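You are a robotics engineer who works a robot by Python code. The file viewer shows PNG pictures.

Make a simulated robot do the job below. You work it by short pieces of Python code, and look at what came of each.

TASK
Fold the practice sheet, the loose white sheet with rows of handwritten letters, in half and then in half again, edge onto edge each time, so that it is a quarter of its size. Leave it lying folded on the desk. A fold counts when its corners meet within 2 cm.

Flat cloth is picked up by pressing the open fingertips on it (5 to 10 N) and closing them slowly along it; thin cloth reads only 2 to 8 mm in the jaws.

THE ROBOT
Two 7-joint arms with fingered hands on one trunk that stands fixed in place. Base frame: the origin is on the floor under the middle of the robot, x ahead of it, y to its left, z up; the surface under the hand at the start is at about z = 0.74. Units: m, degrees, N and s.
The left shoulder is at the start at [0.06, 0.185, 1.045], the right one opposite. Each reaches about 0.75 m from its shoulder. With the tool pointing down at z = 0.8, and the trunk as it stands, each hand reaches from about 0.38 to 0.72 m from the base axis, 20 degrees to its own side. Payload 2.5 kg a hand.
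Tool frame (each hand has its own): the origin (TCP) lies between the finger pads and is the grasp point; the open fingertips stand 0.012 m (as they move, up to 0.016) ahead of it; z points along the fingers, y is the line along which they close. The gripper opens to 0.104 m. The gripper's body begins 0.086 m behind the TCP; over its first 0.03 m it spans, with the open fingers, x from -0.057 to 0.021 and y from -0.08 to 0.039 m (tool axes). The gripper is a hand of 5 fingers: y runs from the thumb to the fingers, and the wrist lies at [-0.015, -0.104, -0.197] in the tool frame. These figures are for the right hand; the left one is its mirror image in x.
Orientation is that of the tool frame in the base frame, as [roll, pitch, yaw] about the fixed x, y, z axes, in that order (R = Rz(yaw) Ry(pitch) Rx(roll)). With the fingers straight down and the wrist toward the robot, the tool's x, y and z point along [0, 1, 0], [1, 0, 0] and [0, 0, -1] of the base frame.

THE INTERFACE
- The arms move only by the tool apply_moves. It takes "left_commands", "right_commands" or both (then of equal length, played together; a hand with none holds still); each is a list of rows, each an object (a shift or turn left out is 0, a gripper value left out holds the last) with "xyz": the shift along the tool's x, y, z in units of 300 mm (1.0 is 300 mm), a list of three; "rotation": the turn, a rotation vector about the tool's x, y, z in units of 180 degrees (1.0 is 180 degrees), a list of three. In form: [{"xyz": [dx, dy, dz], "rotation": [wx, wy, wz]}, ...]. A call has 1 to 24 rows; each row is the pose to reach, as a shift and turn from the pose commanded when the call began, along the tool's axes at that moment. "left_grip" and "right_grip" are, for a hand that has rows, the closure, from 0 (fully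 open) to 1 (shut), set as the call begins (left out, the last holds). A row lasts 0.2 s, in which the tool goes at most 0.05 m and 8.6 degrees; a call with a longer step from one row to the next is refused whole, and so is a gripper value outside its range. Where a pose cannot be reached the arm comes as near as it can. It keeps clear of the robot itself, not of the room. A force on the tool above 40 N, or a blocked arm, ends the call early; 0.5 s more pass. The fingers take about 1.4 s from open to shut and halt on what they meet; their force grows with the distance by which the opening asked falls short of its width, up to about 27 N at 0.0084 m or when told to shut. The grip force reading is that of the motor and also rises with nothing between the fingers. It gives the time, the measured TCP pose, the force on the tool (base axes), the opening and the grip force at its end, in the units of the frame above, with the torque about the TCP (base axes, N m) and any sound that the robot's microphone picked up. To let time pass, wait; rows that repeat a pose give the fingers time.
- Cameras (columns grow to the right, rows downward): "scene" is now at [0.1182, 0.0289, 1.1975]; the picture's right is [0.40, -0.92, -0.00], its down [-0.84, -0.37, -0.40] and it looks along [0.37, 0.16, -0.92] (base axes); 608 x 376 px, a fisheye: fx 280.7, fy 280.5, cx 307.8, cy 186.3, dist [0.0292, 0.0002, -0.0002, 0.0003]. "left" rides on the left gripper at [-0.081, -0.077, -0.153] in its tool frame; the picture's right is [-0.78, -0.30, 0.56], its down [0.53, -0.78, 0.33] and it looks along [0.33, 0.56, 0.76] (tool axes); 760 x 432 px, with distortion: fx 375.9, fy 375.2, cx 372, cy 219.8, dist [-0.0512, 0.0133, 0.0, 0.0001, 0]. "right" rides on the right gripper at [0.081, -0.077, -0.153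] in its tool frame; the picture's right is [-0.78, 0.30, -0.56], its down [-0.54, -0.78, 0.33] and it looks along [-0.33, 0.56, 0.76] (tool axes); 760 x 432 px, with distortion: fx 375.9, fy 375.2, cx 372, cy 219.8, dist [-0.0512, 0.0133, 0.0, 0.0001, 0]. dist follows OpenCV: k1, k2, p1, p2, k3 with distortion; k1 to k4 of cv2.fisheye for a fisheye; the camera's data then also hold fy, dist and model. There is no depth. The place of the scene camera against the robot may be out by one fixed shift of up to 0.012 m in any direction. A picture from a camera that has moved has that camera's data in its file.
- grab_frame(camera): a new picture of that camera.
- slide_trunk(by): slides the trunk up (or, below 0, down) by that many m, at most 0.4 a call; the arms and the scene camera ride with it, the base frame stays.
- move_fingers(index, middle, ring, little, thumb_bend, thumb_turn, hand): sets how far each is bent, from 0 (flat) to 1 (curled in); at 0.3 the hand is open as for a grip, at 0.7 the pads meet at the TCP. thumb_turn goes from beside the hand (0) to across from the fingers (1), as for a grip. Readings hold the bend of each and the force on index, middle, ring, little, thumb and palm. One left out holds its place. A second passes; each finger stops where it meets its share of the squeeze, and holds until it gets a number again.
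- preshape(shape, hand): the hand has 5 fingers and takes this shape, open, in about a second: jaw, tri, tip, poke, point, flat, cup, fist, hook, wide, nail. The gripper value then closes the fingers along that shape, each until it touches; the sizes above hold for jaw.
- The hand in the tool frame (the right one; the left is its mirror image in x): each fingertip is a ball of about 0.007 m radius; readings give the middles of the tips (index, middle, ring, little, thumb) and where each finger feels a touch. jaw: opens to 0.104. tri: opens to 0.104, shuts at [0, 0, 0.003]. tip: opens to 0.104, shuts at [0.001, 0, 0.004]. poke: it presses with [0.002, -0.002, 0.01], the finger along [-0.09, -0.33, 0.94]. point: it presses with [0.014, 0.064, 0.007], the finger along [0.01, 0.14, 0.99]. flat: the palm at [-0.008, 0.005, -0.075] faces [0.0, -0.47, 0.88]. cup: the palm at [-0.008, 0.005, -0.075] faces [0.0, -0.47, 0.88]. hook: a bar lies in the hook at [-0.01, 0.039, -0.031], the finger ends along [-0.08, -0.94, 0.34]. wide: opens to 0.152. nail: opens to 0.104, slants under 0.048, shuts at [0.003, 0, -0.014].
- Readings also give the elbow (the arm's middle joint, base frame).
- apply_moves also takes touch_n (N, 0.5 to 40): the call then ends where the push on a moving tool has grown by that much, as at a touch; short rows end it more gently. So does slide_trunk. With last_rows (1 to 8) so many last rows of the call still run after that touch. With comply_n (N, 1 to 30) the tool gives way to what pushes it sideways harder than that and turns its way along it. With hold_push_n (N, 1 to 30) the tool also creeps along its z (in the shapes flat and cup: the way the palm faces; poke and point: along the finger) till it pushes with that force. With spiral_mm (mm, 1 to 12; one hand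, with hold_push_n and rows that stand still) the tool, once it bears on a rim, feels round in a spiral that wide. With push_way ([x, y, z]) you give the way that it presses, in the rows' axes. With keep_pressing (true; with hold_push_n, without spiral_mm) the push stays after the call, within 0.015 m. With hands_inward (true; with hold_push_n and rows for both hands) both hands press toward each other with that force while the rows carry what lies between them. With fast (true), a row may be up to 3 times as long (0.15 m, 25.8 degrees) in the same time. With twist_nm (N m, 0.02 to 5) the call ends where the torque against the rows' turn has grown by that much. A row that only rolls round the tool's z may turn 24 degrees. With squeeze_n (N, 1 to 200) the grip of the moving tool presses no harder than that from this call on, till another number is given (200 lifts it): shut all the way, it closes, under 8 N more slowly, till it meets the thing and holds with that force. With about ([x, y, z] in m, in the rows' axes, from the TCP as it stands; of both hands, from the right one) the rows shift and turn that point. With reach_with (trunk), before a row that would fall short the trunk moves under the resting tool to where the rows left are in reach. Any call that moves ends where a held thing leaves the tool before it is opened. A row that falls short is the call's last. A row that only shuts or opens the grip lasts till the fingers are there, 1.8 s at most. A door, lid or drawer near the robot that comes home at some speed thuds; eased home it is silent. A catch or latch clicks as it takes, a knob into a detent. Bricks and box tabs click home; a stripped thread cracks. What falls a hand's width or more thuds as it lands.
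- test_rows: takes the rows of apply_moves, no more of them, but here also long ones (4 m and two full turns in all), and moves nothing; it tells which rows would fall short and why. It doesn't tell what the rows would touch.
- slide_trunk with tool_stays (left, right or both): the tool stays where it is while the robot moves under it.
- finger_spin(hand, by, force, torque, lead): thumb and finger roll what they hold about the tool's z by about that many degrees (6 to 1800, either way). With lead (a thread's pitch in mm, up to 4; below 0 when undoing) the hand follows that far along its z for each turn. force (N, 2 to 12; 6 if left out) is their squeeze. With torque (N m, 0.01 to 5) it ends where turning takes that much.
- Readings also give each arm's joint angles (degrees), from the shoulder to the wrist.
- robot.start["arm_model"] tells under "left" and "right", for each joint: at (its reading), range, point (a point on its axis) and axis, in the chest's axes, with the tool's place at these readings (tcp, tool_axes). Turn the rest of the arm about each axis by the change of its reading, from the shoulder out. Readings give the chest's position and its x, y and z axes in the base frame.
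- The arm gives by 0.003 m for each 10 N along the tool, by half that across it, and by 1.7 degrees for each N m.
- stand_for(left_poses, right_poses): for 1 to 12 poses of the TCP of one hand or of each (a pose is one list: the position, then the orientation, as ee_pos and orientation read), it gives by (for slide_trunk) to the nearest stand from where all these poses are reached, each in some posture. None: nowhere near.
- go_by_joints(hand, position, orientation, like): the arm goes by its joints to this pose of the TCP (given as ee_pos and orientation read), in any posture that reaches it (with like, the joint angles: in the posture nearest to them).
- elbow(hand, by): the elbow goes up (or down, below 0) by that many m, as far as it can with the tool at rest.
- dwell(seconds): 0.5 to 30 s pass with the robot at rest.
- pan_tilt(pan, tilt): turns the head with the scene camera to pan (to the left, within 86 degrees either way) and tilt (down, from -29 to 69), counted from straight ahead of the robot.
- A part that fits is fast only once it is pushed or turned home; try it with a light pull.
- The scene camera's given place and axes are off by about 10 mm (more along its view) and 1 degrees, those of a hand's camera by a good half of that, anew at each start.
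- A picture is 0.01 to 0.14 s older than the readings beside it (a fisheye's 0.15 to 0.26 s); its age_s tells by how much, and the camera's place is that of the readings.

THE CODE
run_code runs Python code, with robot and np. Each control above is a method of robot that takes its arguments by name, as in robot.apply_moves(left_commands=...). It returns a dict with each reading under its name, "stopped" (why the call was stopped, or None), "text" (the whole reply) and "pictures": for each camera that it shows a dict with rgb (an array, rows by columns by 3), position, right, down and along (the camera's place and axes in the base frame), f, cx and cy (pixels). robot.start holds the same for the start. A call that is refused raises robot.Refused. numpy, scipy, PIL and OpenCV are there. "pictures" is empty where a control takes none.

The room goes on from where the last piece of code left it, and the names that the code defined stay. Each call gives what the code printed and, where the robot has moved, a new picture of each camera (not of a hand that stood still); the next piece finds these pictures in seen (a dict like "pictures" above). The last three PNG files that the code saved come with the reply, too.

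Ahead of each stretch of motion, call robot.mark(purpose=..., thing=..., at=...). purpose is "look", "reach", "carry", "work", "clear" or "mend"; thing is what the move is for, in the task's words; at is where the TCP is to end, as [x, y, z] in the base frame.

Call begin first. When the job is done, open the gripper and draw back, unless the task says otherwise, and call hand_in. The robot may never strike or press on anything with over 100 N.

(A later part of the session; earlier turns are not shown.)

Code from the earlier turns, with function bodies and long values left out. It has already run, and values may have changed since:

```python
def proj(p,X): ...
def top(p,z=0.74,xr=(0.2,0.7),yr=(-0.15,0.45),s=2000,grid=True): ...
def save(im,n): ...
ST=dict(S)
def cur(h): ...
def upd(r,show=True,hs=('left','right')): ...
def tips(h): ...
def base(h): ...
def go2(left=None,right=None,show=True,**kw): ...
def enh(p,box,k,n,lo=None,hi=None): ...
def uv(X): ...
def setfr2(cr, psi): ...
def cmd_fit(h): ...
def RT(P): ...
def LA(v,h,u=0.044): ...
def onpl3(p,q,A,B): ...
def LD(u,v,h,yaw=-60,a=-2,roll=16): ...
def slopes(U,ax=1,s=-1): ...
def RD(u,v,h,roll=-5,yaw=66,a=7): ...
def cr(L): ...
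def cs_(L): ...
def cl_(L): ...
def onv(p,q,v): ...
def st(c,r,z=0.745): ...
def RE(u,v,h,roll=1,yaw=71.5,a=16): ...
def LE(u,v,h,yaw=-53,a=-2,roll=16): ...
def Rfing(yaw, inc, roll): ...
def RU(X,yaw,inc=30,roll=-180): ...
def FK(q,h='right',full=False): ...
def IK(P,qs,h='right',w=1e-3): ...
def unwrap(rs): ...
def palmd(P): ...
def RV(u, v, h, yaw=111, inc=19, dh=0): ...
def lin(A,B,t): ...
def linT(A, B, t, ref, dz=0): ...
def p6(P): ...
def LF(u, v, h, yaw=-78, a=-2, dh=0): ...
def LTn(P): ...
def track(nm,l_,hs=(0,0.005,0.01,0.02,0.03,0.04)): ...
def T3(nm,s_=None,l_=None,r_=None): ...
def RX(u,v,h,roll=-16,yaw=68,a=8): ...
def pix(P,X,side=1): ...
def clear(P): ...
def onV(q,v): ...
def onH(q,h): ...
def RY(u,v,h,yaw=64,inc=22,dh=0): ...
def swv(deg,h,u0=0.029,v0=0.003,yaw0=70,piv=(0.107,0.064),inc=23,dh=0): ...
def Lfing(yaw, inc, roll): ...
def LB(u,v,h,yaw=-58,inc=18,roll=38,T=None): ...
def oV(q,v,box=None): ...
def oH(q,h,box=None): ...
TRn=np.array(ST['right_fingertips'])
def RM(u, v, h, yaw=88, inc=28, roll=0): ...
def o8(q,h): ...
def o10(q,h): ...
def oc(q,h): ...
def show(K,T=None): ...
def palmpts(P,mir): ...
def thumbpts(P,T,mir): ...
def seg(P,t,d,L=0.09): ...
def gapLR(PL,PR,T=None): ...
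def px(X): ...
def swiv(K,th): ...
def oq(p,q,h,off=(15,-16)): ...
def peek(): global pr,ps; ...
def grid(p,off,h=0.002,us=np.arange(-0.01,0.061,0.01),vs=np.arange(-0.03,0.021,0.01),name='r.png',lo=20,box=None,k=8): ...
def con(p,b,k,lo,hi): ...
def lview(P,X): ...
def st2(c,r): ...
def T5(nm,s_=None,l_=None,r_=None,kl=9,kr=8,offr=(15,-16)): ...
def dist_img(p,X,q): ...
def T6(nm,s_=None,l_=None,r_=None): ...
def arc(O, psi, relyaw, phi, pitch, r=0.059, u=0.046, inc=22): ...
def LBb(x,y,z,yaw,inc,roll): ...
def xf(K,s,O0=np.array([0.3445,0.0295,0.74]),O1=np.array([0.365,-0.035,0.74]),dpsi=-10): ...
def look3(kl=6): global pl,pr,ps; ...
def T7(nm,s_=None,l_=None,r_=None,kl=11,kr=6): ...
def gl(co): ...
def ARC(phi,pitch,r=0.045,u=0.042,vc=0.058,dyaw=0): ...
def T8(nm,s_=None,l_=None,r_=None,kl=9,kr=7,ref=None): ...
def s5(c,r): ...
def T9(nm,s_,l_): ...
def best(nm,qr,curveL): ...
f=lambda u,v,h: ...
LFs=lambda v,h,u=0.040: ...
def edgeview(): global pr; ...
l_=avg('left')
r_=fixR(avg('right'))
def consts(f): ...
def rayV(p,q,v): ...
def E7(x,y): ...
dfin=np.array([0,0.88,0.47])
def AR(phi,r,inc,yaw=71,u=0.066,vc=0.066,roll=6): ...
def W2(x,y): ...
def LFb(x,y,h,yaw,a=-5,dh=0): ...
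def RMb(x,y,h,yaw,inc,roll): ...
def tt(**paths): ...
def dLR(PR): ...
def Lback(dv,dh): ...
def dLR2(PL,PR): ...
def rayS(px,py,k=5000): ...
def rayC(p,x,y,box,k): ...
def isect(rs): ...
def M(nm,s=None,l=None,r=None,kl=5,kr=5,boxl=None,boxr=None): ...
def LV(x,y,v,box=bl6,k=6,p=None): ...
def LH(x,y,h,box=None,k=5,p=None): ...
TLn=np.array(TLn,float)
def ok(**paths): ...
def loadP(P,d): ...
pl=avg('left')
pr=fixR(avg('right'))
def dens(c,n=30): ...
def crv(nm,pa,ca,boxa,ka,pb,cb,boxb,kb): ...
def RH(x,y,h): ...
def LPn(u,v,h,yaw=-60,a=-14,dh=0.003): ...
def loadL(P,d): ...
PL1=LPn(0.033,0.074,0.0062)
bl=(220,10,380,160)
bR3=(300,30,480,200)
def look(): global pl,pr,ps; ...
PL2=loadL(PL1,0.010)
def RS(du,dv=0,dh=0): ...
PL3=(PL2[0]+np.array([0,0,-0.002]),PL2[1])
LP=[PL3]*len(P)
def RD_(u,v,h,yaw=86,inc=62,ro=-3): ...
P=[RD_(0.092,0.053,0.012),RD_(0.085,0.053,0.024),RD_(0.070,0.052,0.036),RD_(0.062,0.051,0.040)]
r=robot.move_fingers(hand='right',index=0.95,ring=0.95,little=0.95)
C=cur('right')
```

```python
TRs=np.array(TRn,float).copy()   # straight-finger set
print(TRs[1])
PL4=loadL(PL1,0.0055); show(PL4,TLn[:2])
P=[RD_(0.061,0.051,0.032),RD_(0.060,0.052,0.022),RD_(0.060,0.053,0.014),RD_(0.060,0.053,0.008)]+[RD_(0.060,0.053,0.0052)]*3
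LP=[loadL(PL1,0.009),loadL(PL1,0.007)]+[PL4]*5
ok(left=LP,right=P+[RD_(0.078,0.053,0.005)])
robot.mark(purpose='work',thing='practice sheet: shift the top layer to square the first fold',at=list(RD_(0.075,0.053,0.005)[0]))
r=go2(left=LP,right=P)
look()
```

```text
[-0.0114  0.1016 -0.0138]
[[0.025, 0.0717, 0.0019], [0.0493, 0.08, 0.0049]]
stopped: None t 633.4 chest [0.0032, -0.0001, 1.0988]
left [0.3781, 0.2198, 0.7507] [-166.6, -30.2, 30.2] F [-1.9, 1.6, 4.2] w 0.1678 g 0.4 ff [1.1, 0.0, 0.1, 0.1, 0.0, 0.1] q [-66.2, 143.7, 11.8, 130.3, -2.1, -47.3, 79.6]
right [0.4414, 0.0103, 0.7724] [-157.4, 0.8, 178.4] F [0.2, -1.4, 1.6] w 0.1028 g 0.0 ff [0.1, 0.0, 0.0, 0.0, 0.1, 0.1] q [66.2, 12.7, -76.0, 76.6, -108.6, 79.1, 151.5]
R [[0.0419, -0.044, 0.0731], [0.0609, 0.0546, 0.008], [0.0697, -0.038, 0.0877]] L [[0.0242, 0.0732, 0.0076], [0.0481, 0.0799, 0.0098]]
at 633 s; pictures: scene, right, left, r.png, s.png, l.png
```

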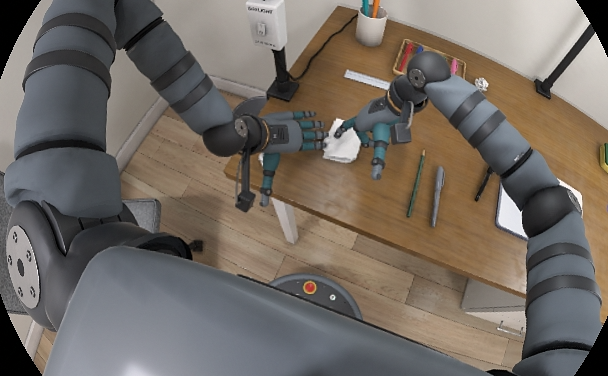

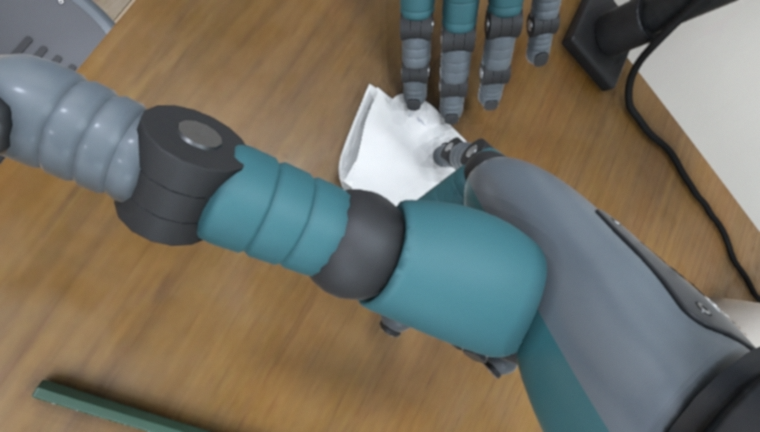

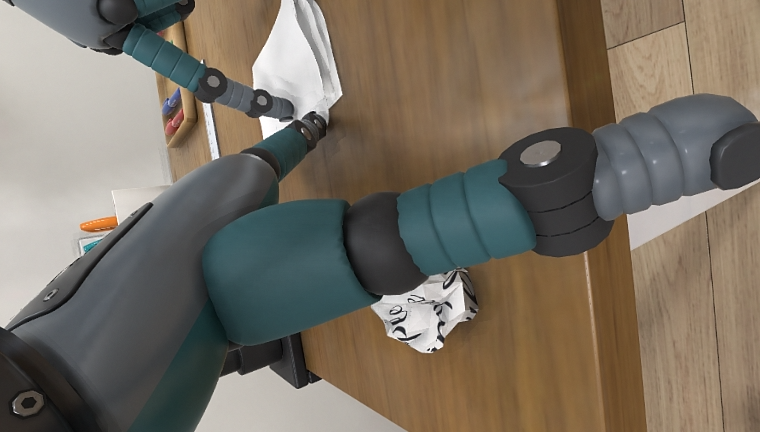

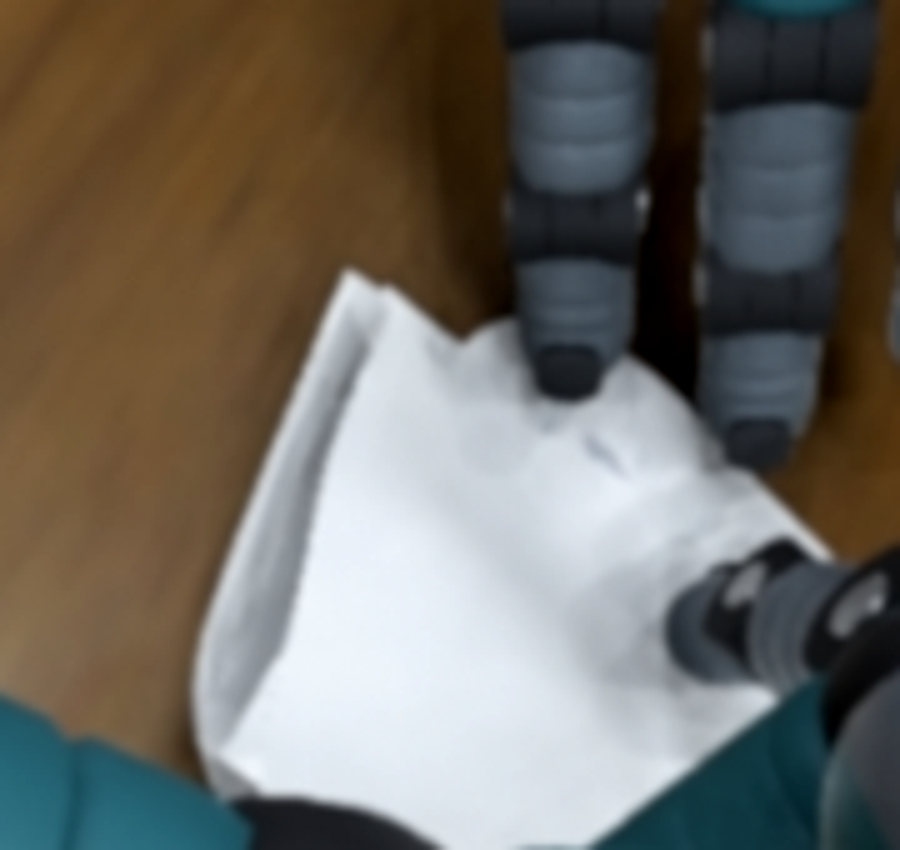

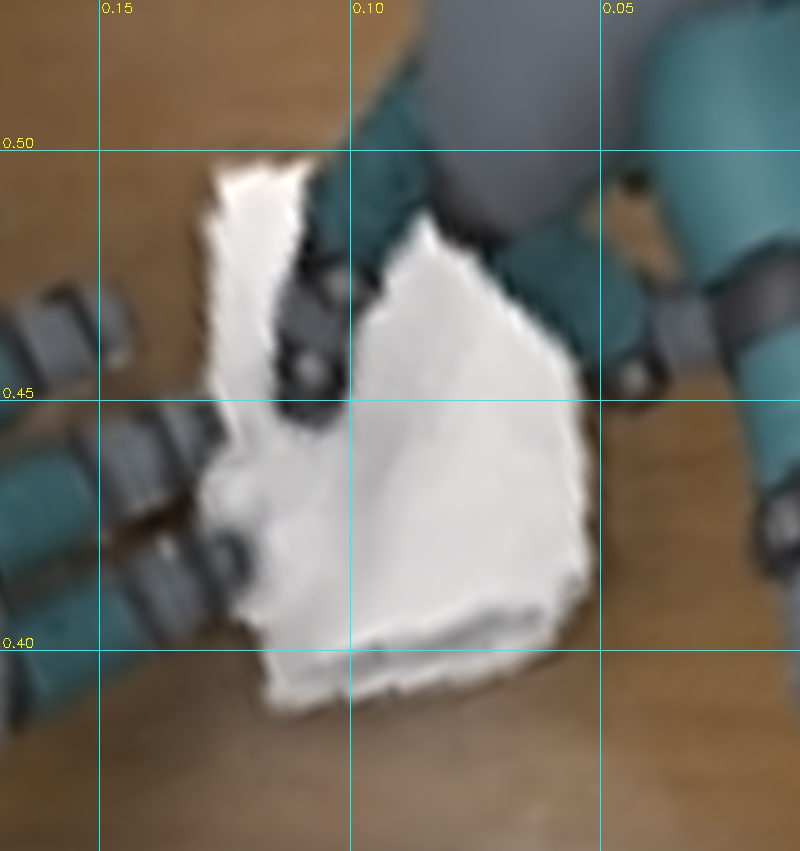

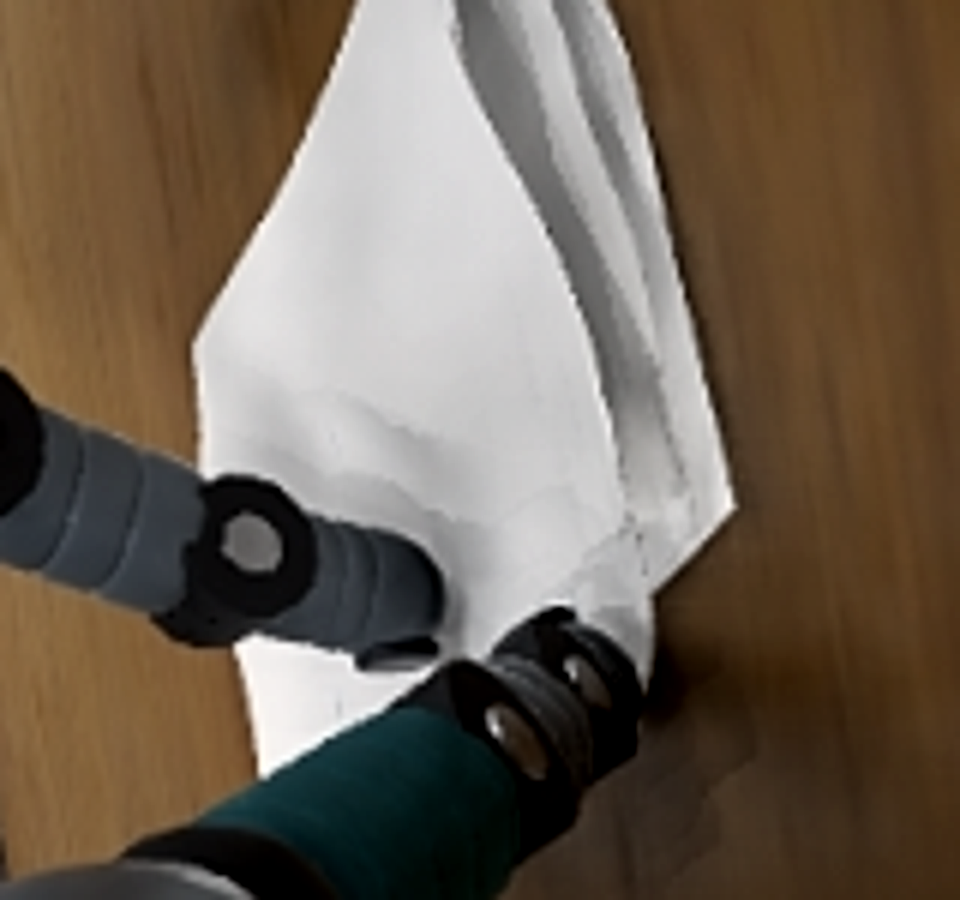

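```python
P=[RD_(0.062,0.0532,0.0048),RD_(0.065,0.0537,0.0046),RD_(0.068,0.0542,0.0046)]+[RD_(0.068,0.0542,0.0046)]*2
LP=[PL4]*len(P)
r=go2(left=LP,right=P)
look()
```

```text
stopped: None t 634.9 chest [0.0034, -0.0003, 1.0988]
left [0.3787, 0.2191, 0.7504] [-166.4, -30.5, 30.0] F [0.5, -2.1, 4.4] w 0.1678 g 0.4 ff [0.9, 0.1, 0.0, 0.1, 0.0, 0.1] q [-66.2, 144.2, 12.0, 130.2, -1.6, -47.5, 79.6]
right [0.4468, 0.0105, 0.7721] [-157.4, 0.8, 178.7] F [-0.8, 0.6, 2.3] w 0.0993 g 0.1 ff [0.1, 0.0, 0.1, 0.1, 0.0, 0.0] q [66.5, 11.6, -75.8, 73.7, -108.1, 78.8, 149.4]
R [[0.0464, -0.0353, 0.0817], [0.0632, 0.0568, 0.0081], [0.0751, -0.037, 0.0875]] L [[0.0245, 0.0729, 0.0064], [0.0486, 0.0791, 0.0093]]
at 635 s; pictures: scene, right, r.png, s.png, l.png
```

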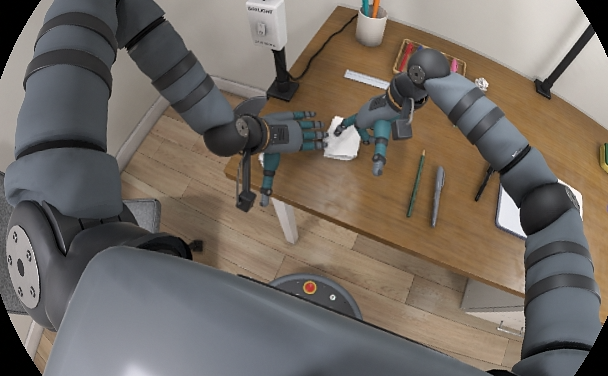

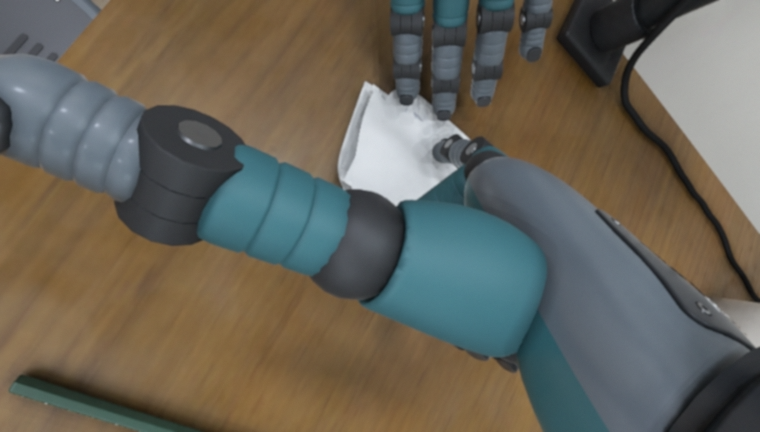

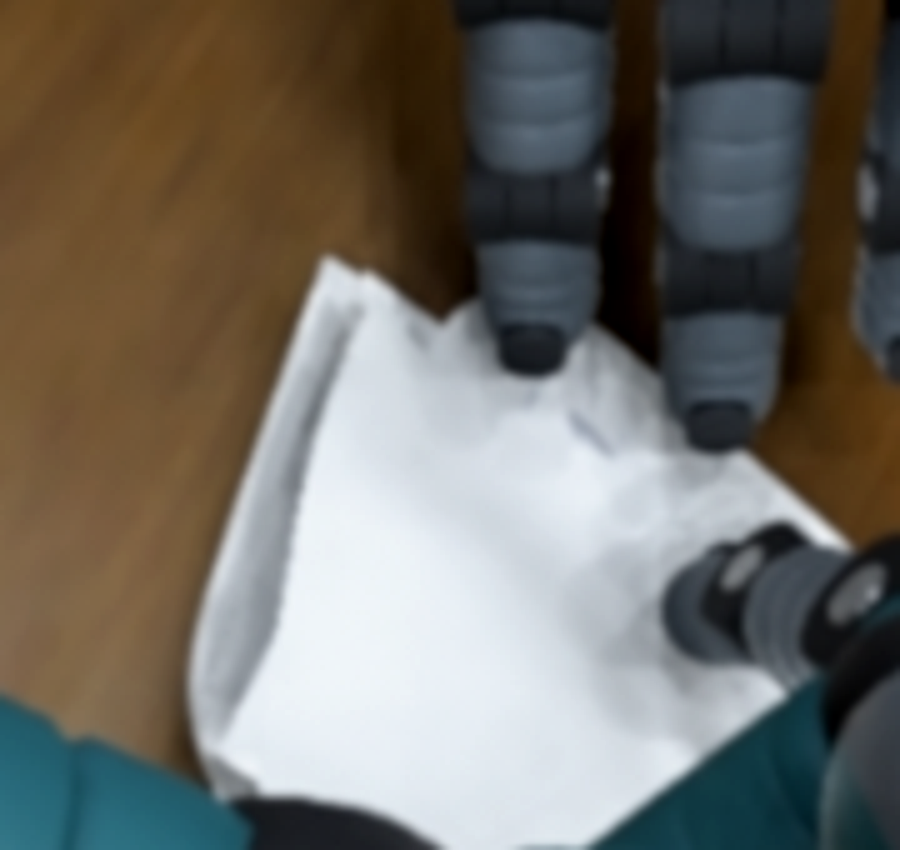

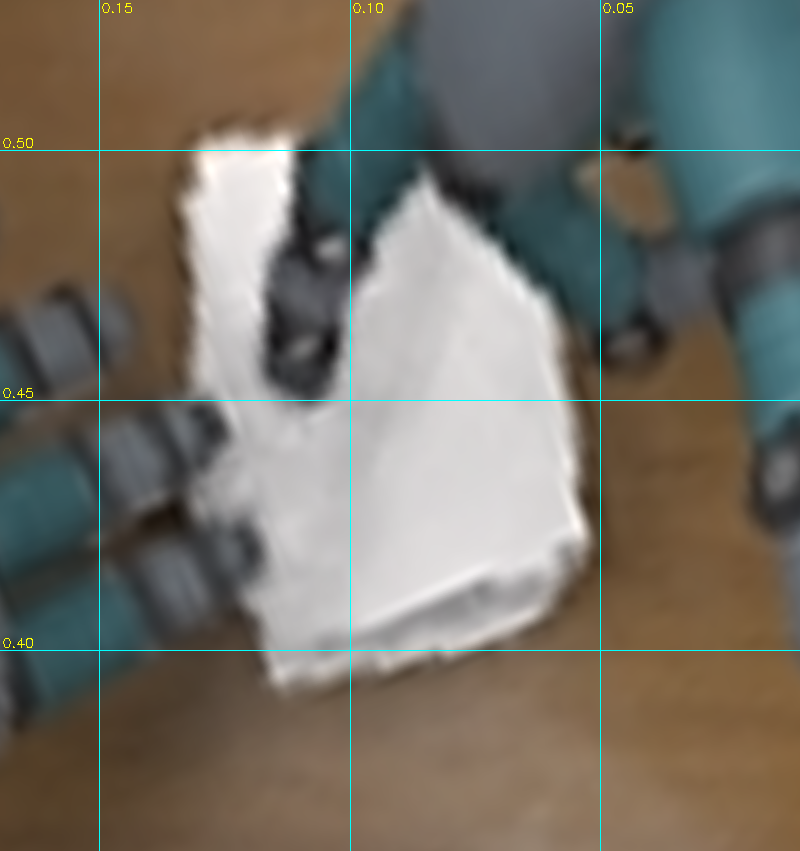

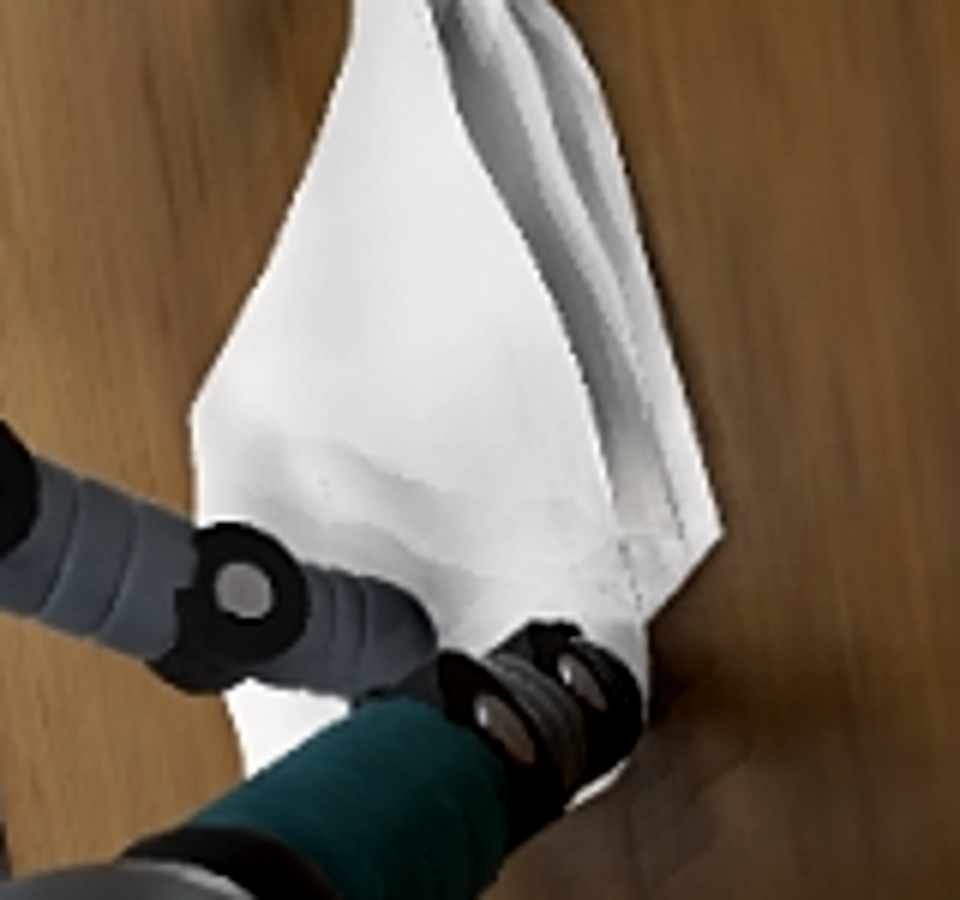

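```python
p0=robot.start['pictures']['scene']
save(top(p0,0.741,(0.24,0.56),(-0.10,0.22),3000,False),'s.png')
enh(pr,(360,75,440,135),12,'r.png',150,250)
enh(pl,(300,70,360,150),12,'l.png',120,250)
```

```text
at 635 s; pictures: s.png, r.png, l.png
```

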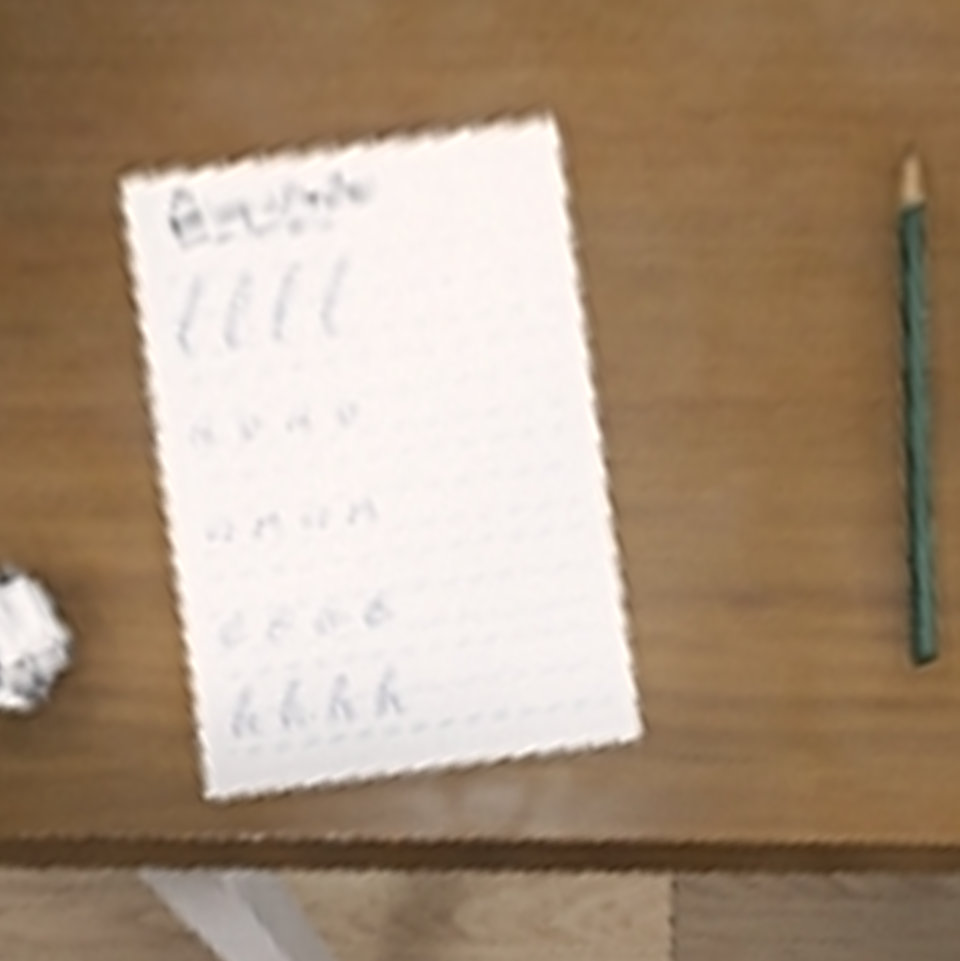

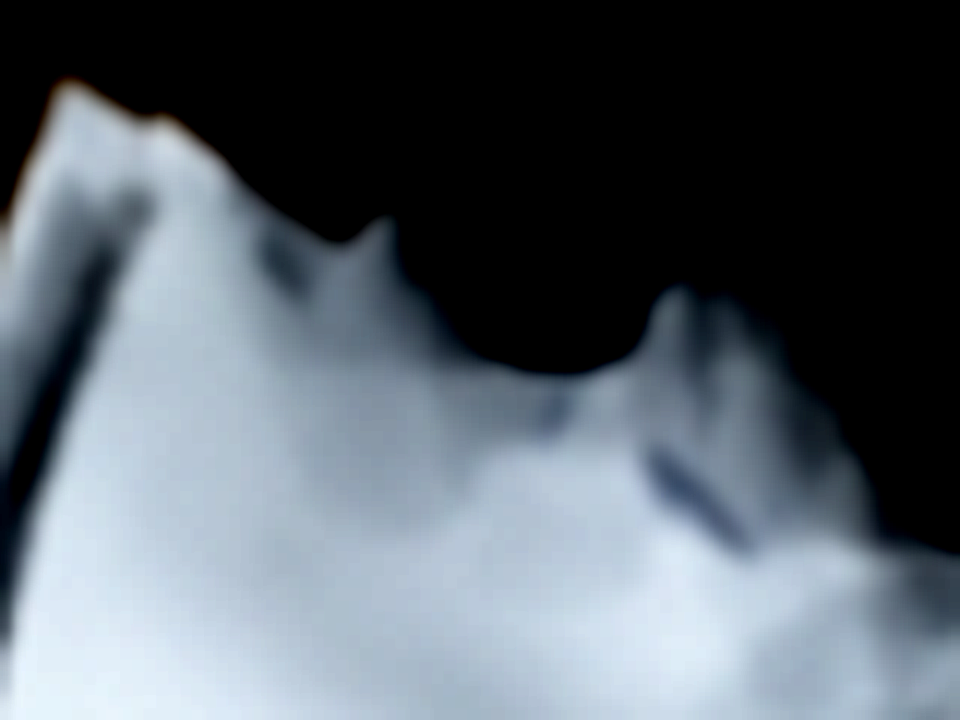

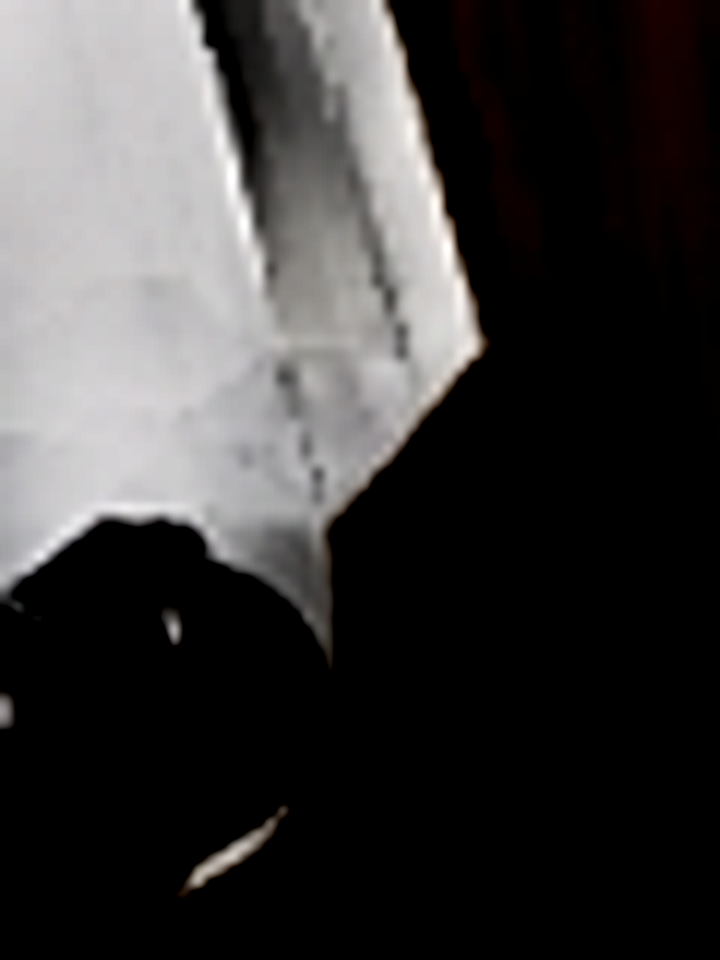

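```python
enh(l_,(280,0,325,40),20,'l.png',200,255)
enh(r_,(385,60,445,130),14,'r.png',120,255)
print(l_['rgb'][3:14,296:306,1].round())
```

```text
[[ 72  70  63  54  44  42  37  30  54  60]
 [ 62  60  51  73  50  31  29  31  57  59]
 [ 46 118 146 203 169 101  29  30  57  55]
 [140 241 251 252 251 238 153  36  45  52]
 [247 251 249 249 250 251 247  39  32  49]
 [251 249 248 248 248 249 252 222  56  43]
 [249 248 247 248 248 248 250 250 161  38]
 [248 248 248 248 248 248 248 250 229  98]
 [247 247 247 247 248 248 248 249 250 128]
 [247 247 247 247 248 248 248 248 250 242]
 [247 247 247 247 248 248 248 248 248 249]]
at 635 s; pictures: l.png, r.png
```

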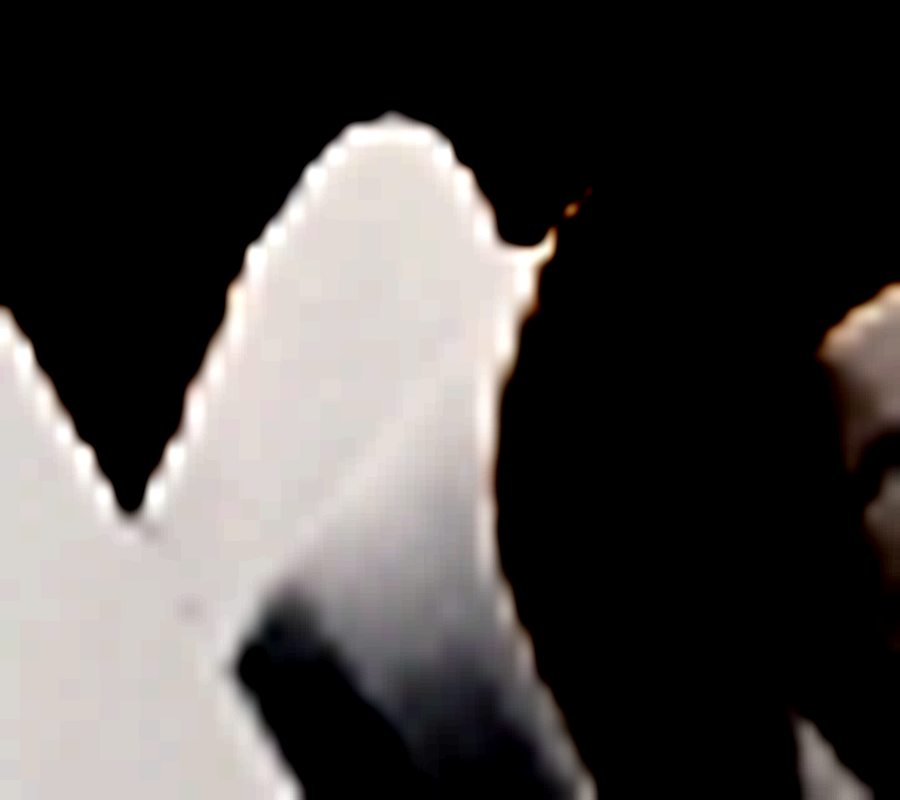

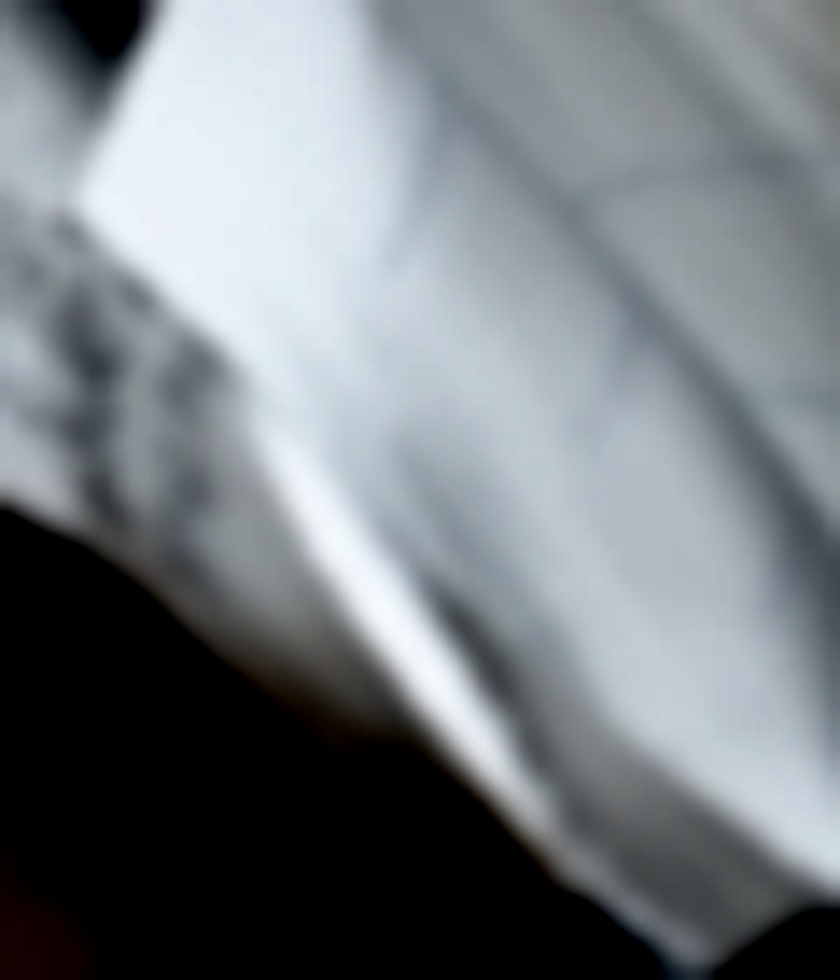

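```python
Xc=np.array([0.56-797/3000,0.22-208/3000,0.741])
q=np.ravel(proj(p0,Xc)); print(q)
enh(p0,(int(q[0])-25,int(q[1])-25,int(q[0])+25,int(q[1])+25),16,'s.png',40,255)
for c in ('left','right'):
    pp=robot.start['pictures'][c]; print(c,np.ravel(proj(pp,Xc)))
    save(pp['rgb'],c[0]+'.png')
```

```text
[285.1828 180.406 ]
left [669.0909 357.9986]
right [-1663.9678   789.837 ]
at 635 s; pictures: s.png, l.png, r.png
```

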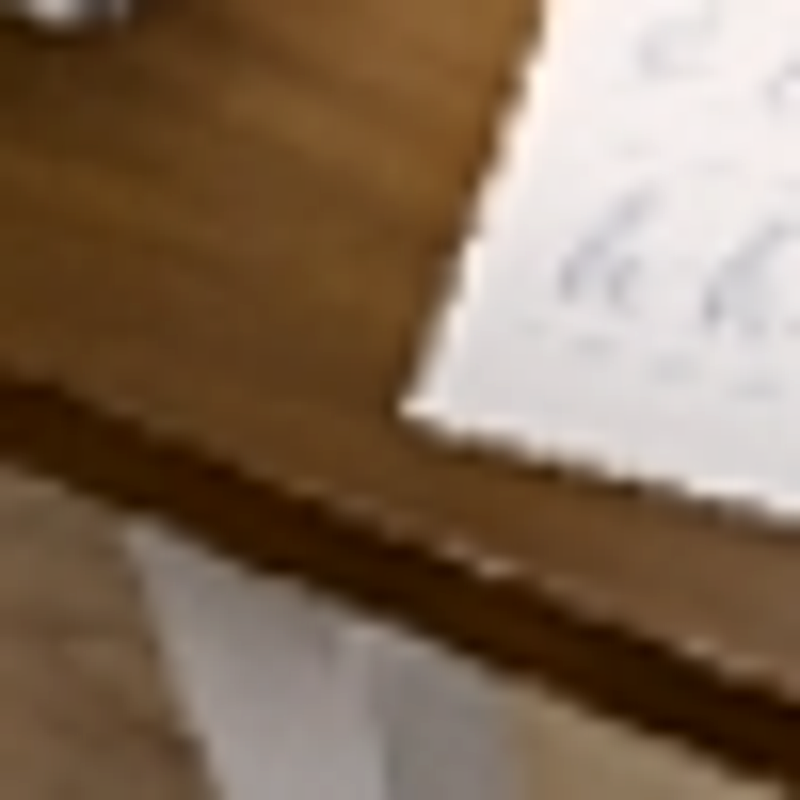

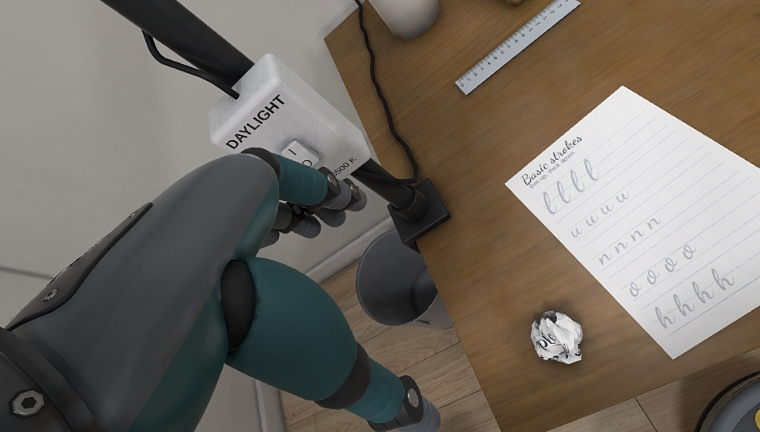

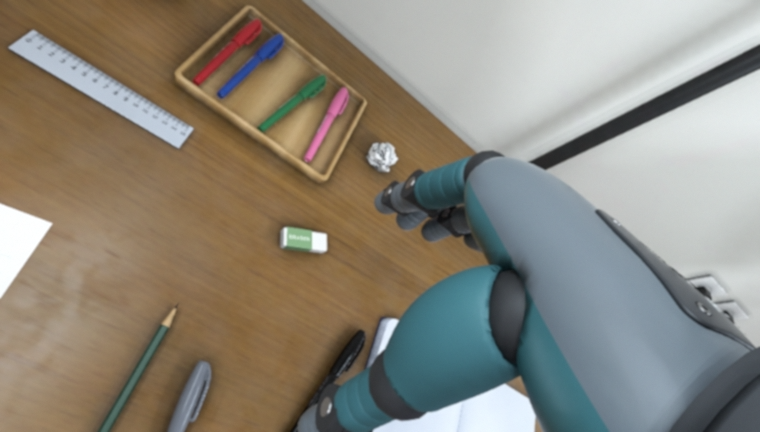

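```python
b12l=(300,70,360,150); b12r=(360,75,440,135)
LRc=M('LR',l=(485,345),r=(68,80),boxl=b12l,kl=12,boxr=b12r,kr=12)
LLc=M('LL?',l=(275,350),r=(165,117),boxl=b12l,kl=12,boxr=b12r,kr=12)
URc=M('UR?',l=(405,362),r=(165,117),boxl=b12l,kl=12,boxr=b12r,kr=12)
print('UL outline L',[LH(*q,0.002,b12l,12) for q in ((285,370),(325,520),(330,660),(285,810),(190,890))])
print('UL outline R',[LH(*q,0.002,bR3,5,pr) for q in ((442,322),(470,300),(598,325),(660,375),(750,455),(850,548))])
print('LL edge R',[LH(*q,0.005,b12r,12,pr) for q in ((165,117),(260,240),(300,300),(545,440),(650,460),(750,550))])
print('vertex',LH(192,410,0.004,bl,6),'CL scene',np.round(uv(np.array([0.5014,0.1304,0.745])),4))
```

```text
LR [0.0016, 0.063, 0.0032] [0.0006, 0.0006]
LL? [0.0058, 0.0613, 0.0106] [0.0005, 0.0005]
UR? [0.0058, 0.063, 0.0053] [0.0011, 0.0011]
UL outline L [[0.0205, 0.0577, 0.002], [0.0189, 0.0654, 0.002], [0.0203, 0.0718, 0.002], [0.0268, 0.0775, 0.002], [0.0377, 0.0792, 0.002]]
UL outline R [[0.0178, 0.0674, 0.002], [0.0193, 0.0722, 0.002], [0.0351, 0.0813, 0.002], [0.0456, 0.0818, 0.002], [0.062, 0.0816, 0.002], [0.0814, 0.0811, 0.002]]
LL edge R [[0.0066, 0.0643, 0.005], [0.0137, 0.0624, 0.005], [0.017, 0.0613, 0.005], [0.0315, 0.064, 0.005], [0.0369, 0.067, 0.005], [0.044, 0.0667, 0.005]]
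vertex [0.1233, 0.0078, 0.004] CL scene [[0.1064 0.0764 0.005 ]]
at 635 s; pictures: none, as the robot has not moved
```

```python
for yaw in (-58,-52,-46,-40):
    for a in (-4,-9,-14):
        for dh in (0.002,):
            Ks=[LFb(x,y,0.009,yaw,a,dh) for x,y in ((0.42,0.127),(0.44,0.113),(0.46,0.109),(0.482,0.105))]
            d=Ks[0][1]@dfin; T=Ks[0][0]+(Ks[0][1]@TLn[:2].T).T
            print(yaw,a,'az %.0f inc %.0f'%(np.degrees(np.arctan2(d[1],d[0])),np.degrees(np.arcsin(-d[2]))),(T[1]-T[0]).round(4),'ball',min(float(palmd(K).min()) for K in Ks),tt(left=Ks)[:100])
```

```text
-58 -4 az -42 inc 28 [0.0247 0.0075 0.002 ] ball 0.012 left hand would fall short: row 3, 4 (row 3: joint 1, 2 at its end (1 is at the shoulder); short by 
-58 -9 az -39 inc 32 [0.0244 0.0084 0.002 ] ball 0.022 left hand would fall short: row 4 (row 4: joint 1, 2 at its end (1 is at the shoulder); short by 0.0
-58 -14 az -35 inc 36 [0.0241 0.0092 0.002 ] ball 0.032 left hand would fall short: row 4 (row 4: joint 1, 2 at its end (1 is at the shoulder); short by 0.0
-52 -4 az -36 inc 28 [0.0237 0.0101 0.002 ] ball 0.018 left hand would fall short: row 2, 3, 4 (row 2: joint 1, 2 at its end (1 is at the shoulder); short 
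-52 -9 az -33 inc 32 [0.0234 0.0109 0.002 ] ball 0.028 left hand would fall short: row 3, 4 (row 3: joint 1, 2 at its end (1 is at the shoulder); short by 
-52 -14 az -29 inc 36 [0.023  0.0117 0.002 ] ball 0.039 left hand would fall short: row 2, 3, 4 (row 2: joint 1, 2 at its end (1 is at the shoulder); short 
-46 -4 az -30 inc 28 [0.0226 0.0125 0.002 ] ball 0.026 left hand would fall short: row 1, 2, 3, 4 (row 1: joint 1, 2 at its end (1 is at the shoulder); sho
-46 -9 az -27 inc 32 [0.0221 0.0133 0.002 ] ball 0.036 left hand would fall short: row 1, 2, 3, 4 (row 1: joint 1, 2 at its end (1 is at the shoulder); sho
-46 -14 az -23 inc 36 [0.0216 0.014  0.002 ] ball 0.046 left hand would fall short: row 1, 2, 3, 4 (row 1: joint 1, 2 at its end (1 is at the shoulder); sho
-40 -4 az -24 inc 28 [0.0211 0.0148 0.002 ] ball 0.034 left hand would fall short: row 1, 2, 3, 4 (row 1: joint 1, 2 at its end (1 is at the shoulder); sho
-40 -9 az -21 inc 32 [0.0206 0.0155 0.002 ] ball 0.043 left hand would fall short: row 1, 2, 3, 4 (row 1: joint 1, 2 at its end (1 is at the shoulder); sho
-40 -14 az -17 inc 36 [0.0201 0.0162 0.002 ] ball 0.051 left hand would fall short: row 1, 2, 3, 4 (row 1: joint 1, 2 at its end (1 is at the shoulder); sho
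at 635 s; pictures: scene
```

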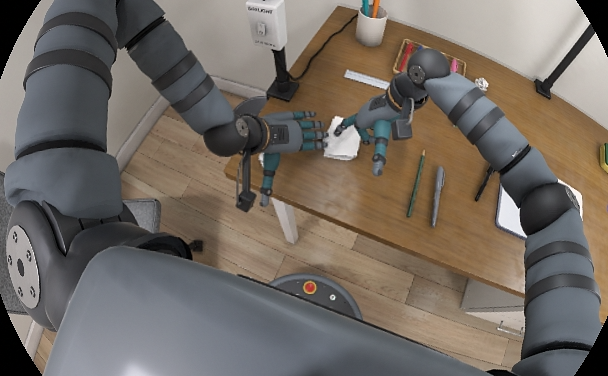

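```python
def up(K,dz): return (K[0]+np.array([0,0,dz]),K[1])
for dz in (0.03,0.05,0.07):
    for yaw,a in ((-58,-12),(-50,-12),(-44,-10),(-70,-12),(-60,-30)):
        Ks=[up(LFb(x,y,0.009,yaw,a,0.002),dz) for x,y in ((0.42,0.127),(0.44,0.113),(0.46,0.105),(0.485,0.098))]
        print(dz,yaw,a,tt(left=Ks)[:110])
    print(' right',tt(right=[up(RD_(u_,v_,0.005),dz) for u_,v_ in ((0.06,0.05),(0.11,0.05),(0.11,-0.01),(0.0,-0.01),(0.0,0.06))])[:100])
```

```text
0.03 -58 -12 every row is in reach
0.03 -50 -12 every row is in reach
0.03 -44 -10 every row is in reach
0.03 -70 -12 every row is in reach
0.03 -60 -30 left hand would fall short: row 4 (row 4: joint 1, 2 at its end (1 is at the shoulder); short by 0.024 m and 0
 right every row is in reach
0.05 -58 -12 every row is in reach
0.05 -50 -12 every row is in reach
0.05 -44 -10 every row is in reach
0.05 -70 -12 every row is in reach
0.05 -60 -30 every row is in reach
 right every row is in reach
0.07 -58 -12 every row is in reach
0.07 -50 -12 every row is in reach
0.07 -44 -10 every row is in reach
0.07 -70 -12 every row is in reach
0.07 -60 -30 every row is in reach
 right every row is in reach
at 635 s; pictures: scene
```

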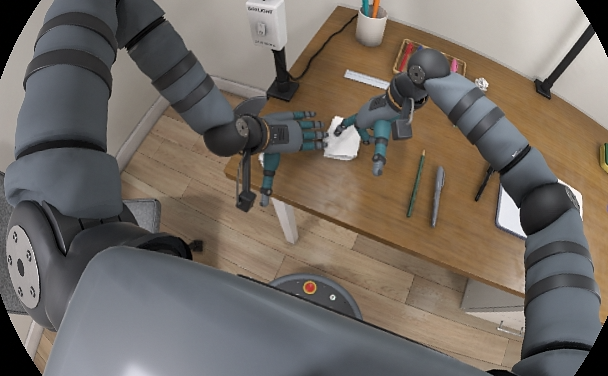

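```python
print(ST.get('right_elbow'),ST.get('left_elbow'))
setfr2([0.4005,0.050],9)
show(base('right')); show(base('left'),TLn[:2]); print(np.round(uv(tips('left')[:2]),4))
P=[RD_(0.066,0.050,0.012),RD_(0.064,0.046,0.026),RD_(0.060,0.034,0.038),RD_(0.054,0.014,0.040),RD_(0.049,-0.006,0.034),RD_(0.047,-0.016,0.026),RD_(0.047,-0.018,0.022)]
LP=[loadL(PL1,0.003),loadL(PL1,0.001)]+[up(PL1,0.0015)]*5
ok(left=LP,right=P)
robot.mark(purpose='mend',thing='practice sheet: right finger to the fold as a backstop',at=list(P[-1][0]))
r=go2(left=LP,right=P)
r=robot.slide_trunk(by=-0.045,tool_stays='both'); upd(r,True); cmd_fit('left'); cmd_fit('right')
print(ST.get('right_elbow'),ST.get('left_elbow'))
look()
```

```text
[0.3095, -0.2206, 0.9946] [0.2703, 0.3402, 1.1697]
[[0.0468, 0.0441, 0.013], [0.0708, 0.0477, 0.0046], [0.0899, 0.038, 0.0128], [0.1082, 0.0245, 0.0354], [-0.0676, -0.032, 0.1277]]
[[0.0311, 0.0717, 0.0019], [0.0564, 0.0761, 0.0049]]
[[0.0308 0.073  0.0064]
 [0.0555 0.0754 0.0093]]
stopped: None t 636.9 chest [0.0045, 0.0011, 1.0969]
left [0.3779, 0.2167, 0.7543] [-165.7, -30.4, 29.8] F [-0.9, 0.0, 0.0] w 0.1677 g 0.0 ff [0.1, 0.0, 0.0, 0.1, 0.0, 0.1] q [-65.9, 141.0, 14.7, 131.2, 2.6, -47.5, 73.2]
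right [0.4355, -0.058, 0.7889] [-157.1, 0.6, 178.7] F [-1.2, 0.8, -0.9] w 0.0993 g 0.1 ff [0.0, 0.1, 0.0, 0.0, 0.1, 0.0] q [65.9, 25.7, -73.3, 87.6, -105.4, 81.8, 148.9]
stopped: None t 638.3 chest [0.0031, 0.0008, 1.0529]
left [0.3782, 0.2168, 0.7548] [-165.7, -30.4, 29.8] F [0.4, -0.3, -0.4] w 0.1677 g 0.1 ff [0.0, 0.1, 0.0, 0.0, 0.0, 0.1] q [-53.2, 140.8, 11.6, 136.7, 10.0, -43.6, 69.6]
right [0.4355, -0.0589, 0.789] [-157.1, 0.7, 178.6] F [-0.2, 0.9, 0.2] w 0.0993 g 0.1 ff [0.1, 0.0, 0.0, 0.0, 0.1, 0.0] q [70.4, 25.9, -70.8, 89.8, -101.9, 87.0, 151.0]
[0.2994, -0.2827, 0.9754] [0.2414, 0.3511, 1.1636]
R [[0.0136, -0.1038, 0.0986], [0.0465, -0.0166, 0.0236], [0.0417, -0.1101, 0.1043]] L [[0.0296, 0.0713, 0.009], [0.0549, 0.0733, 0.0125]]
at 638 s; pictures: scene, right, left, r.png, s.png, l.png
```

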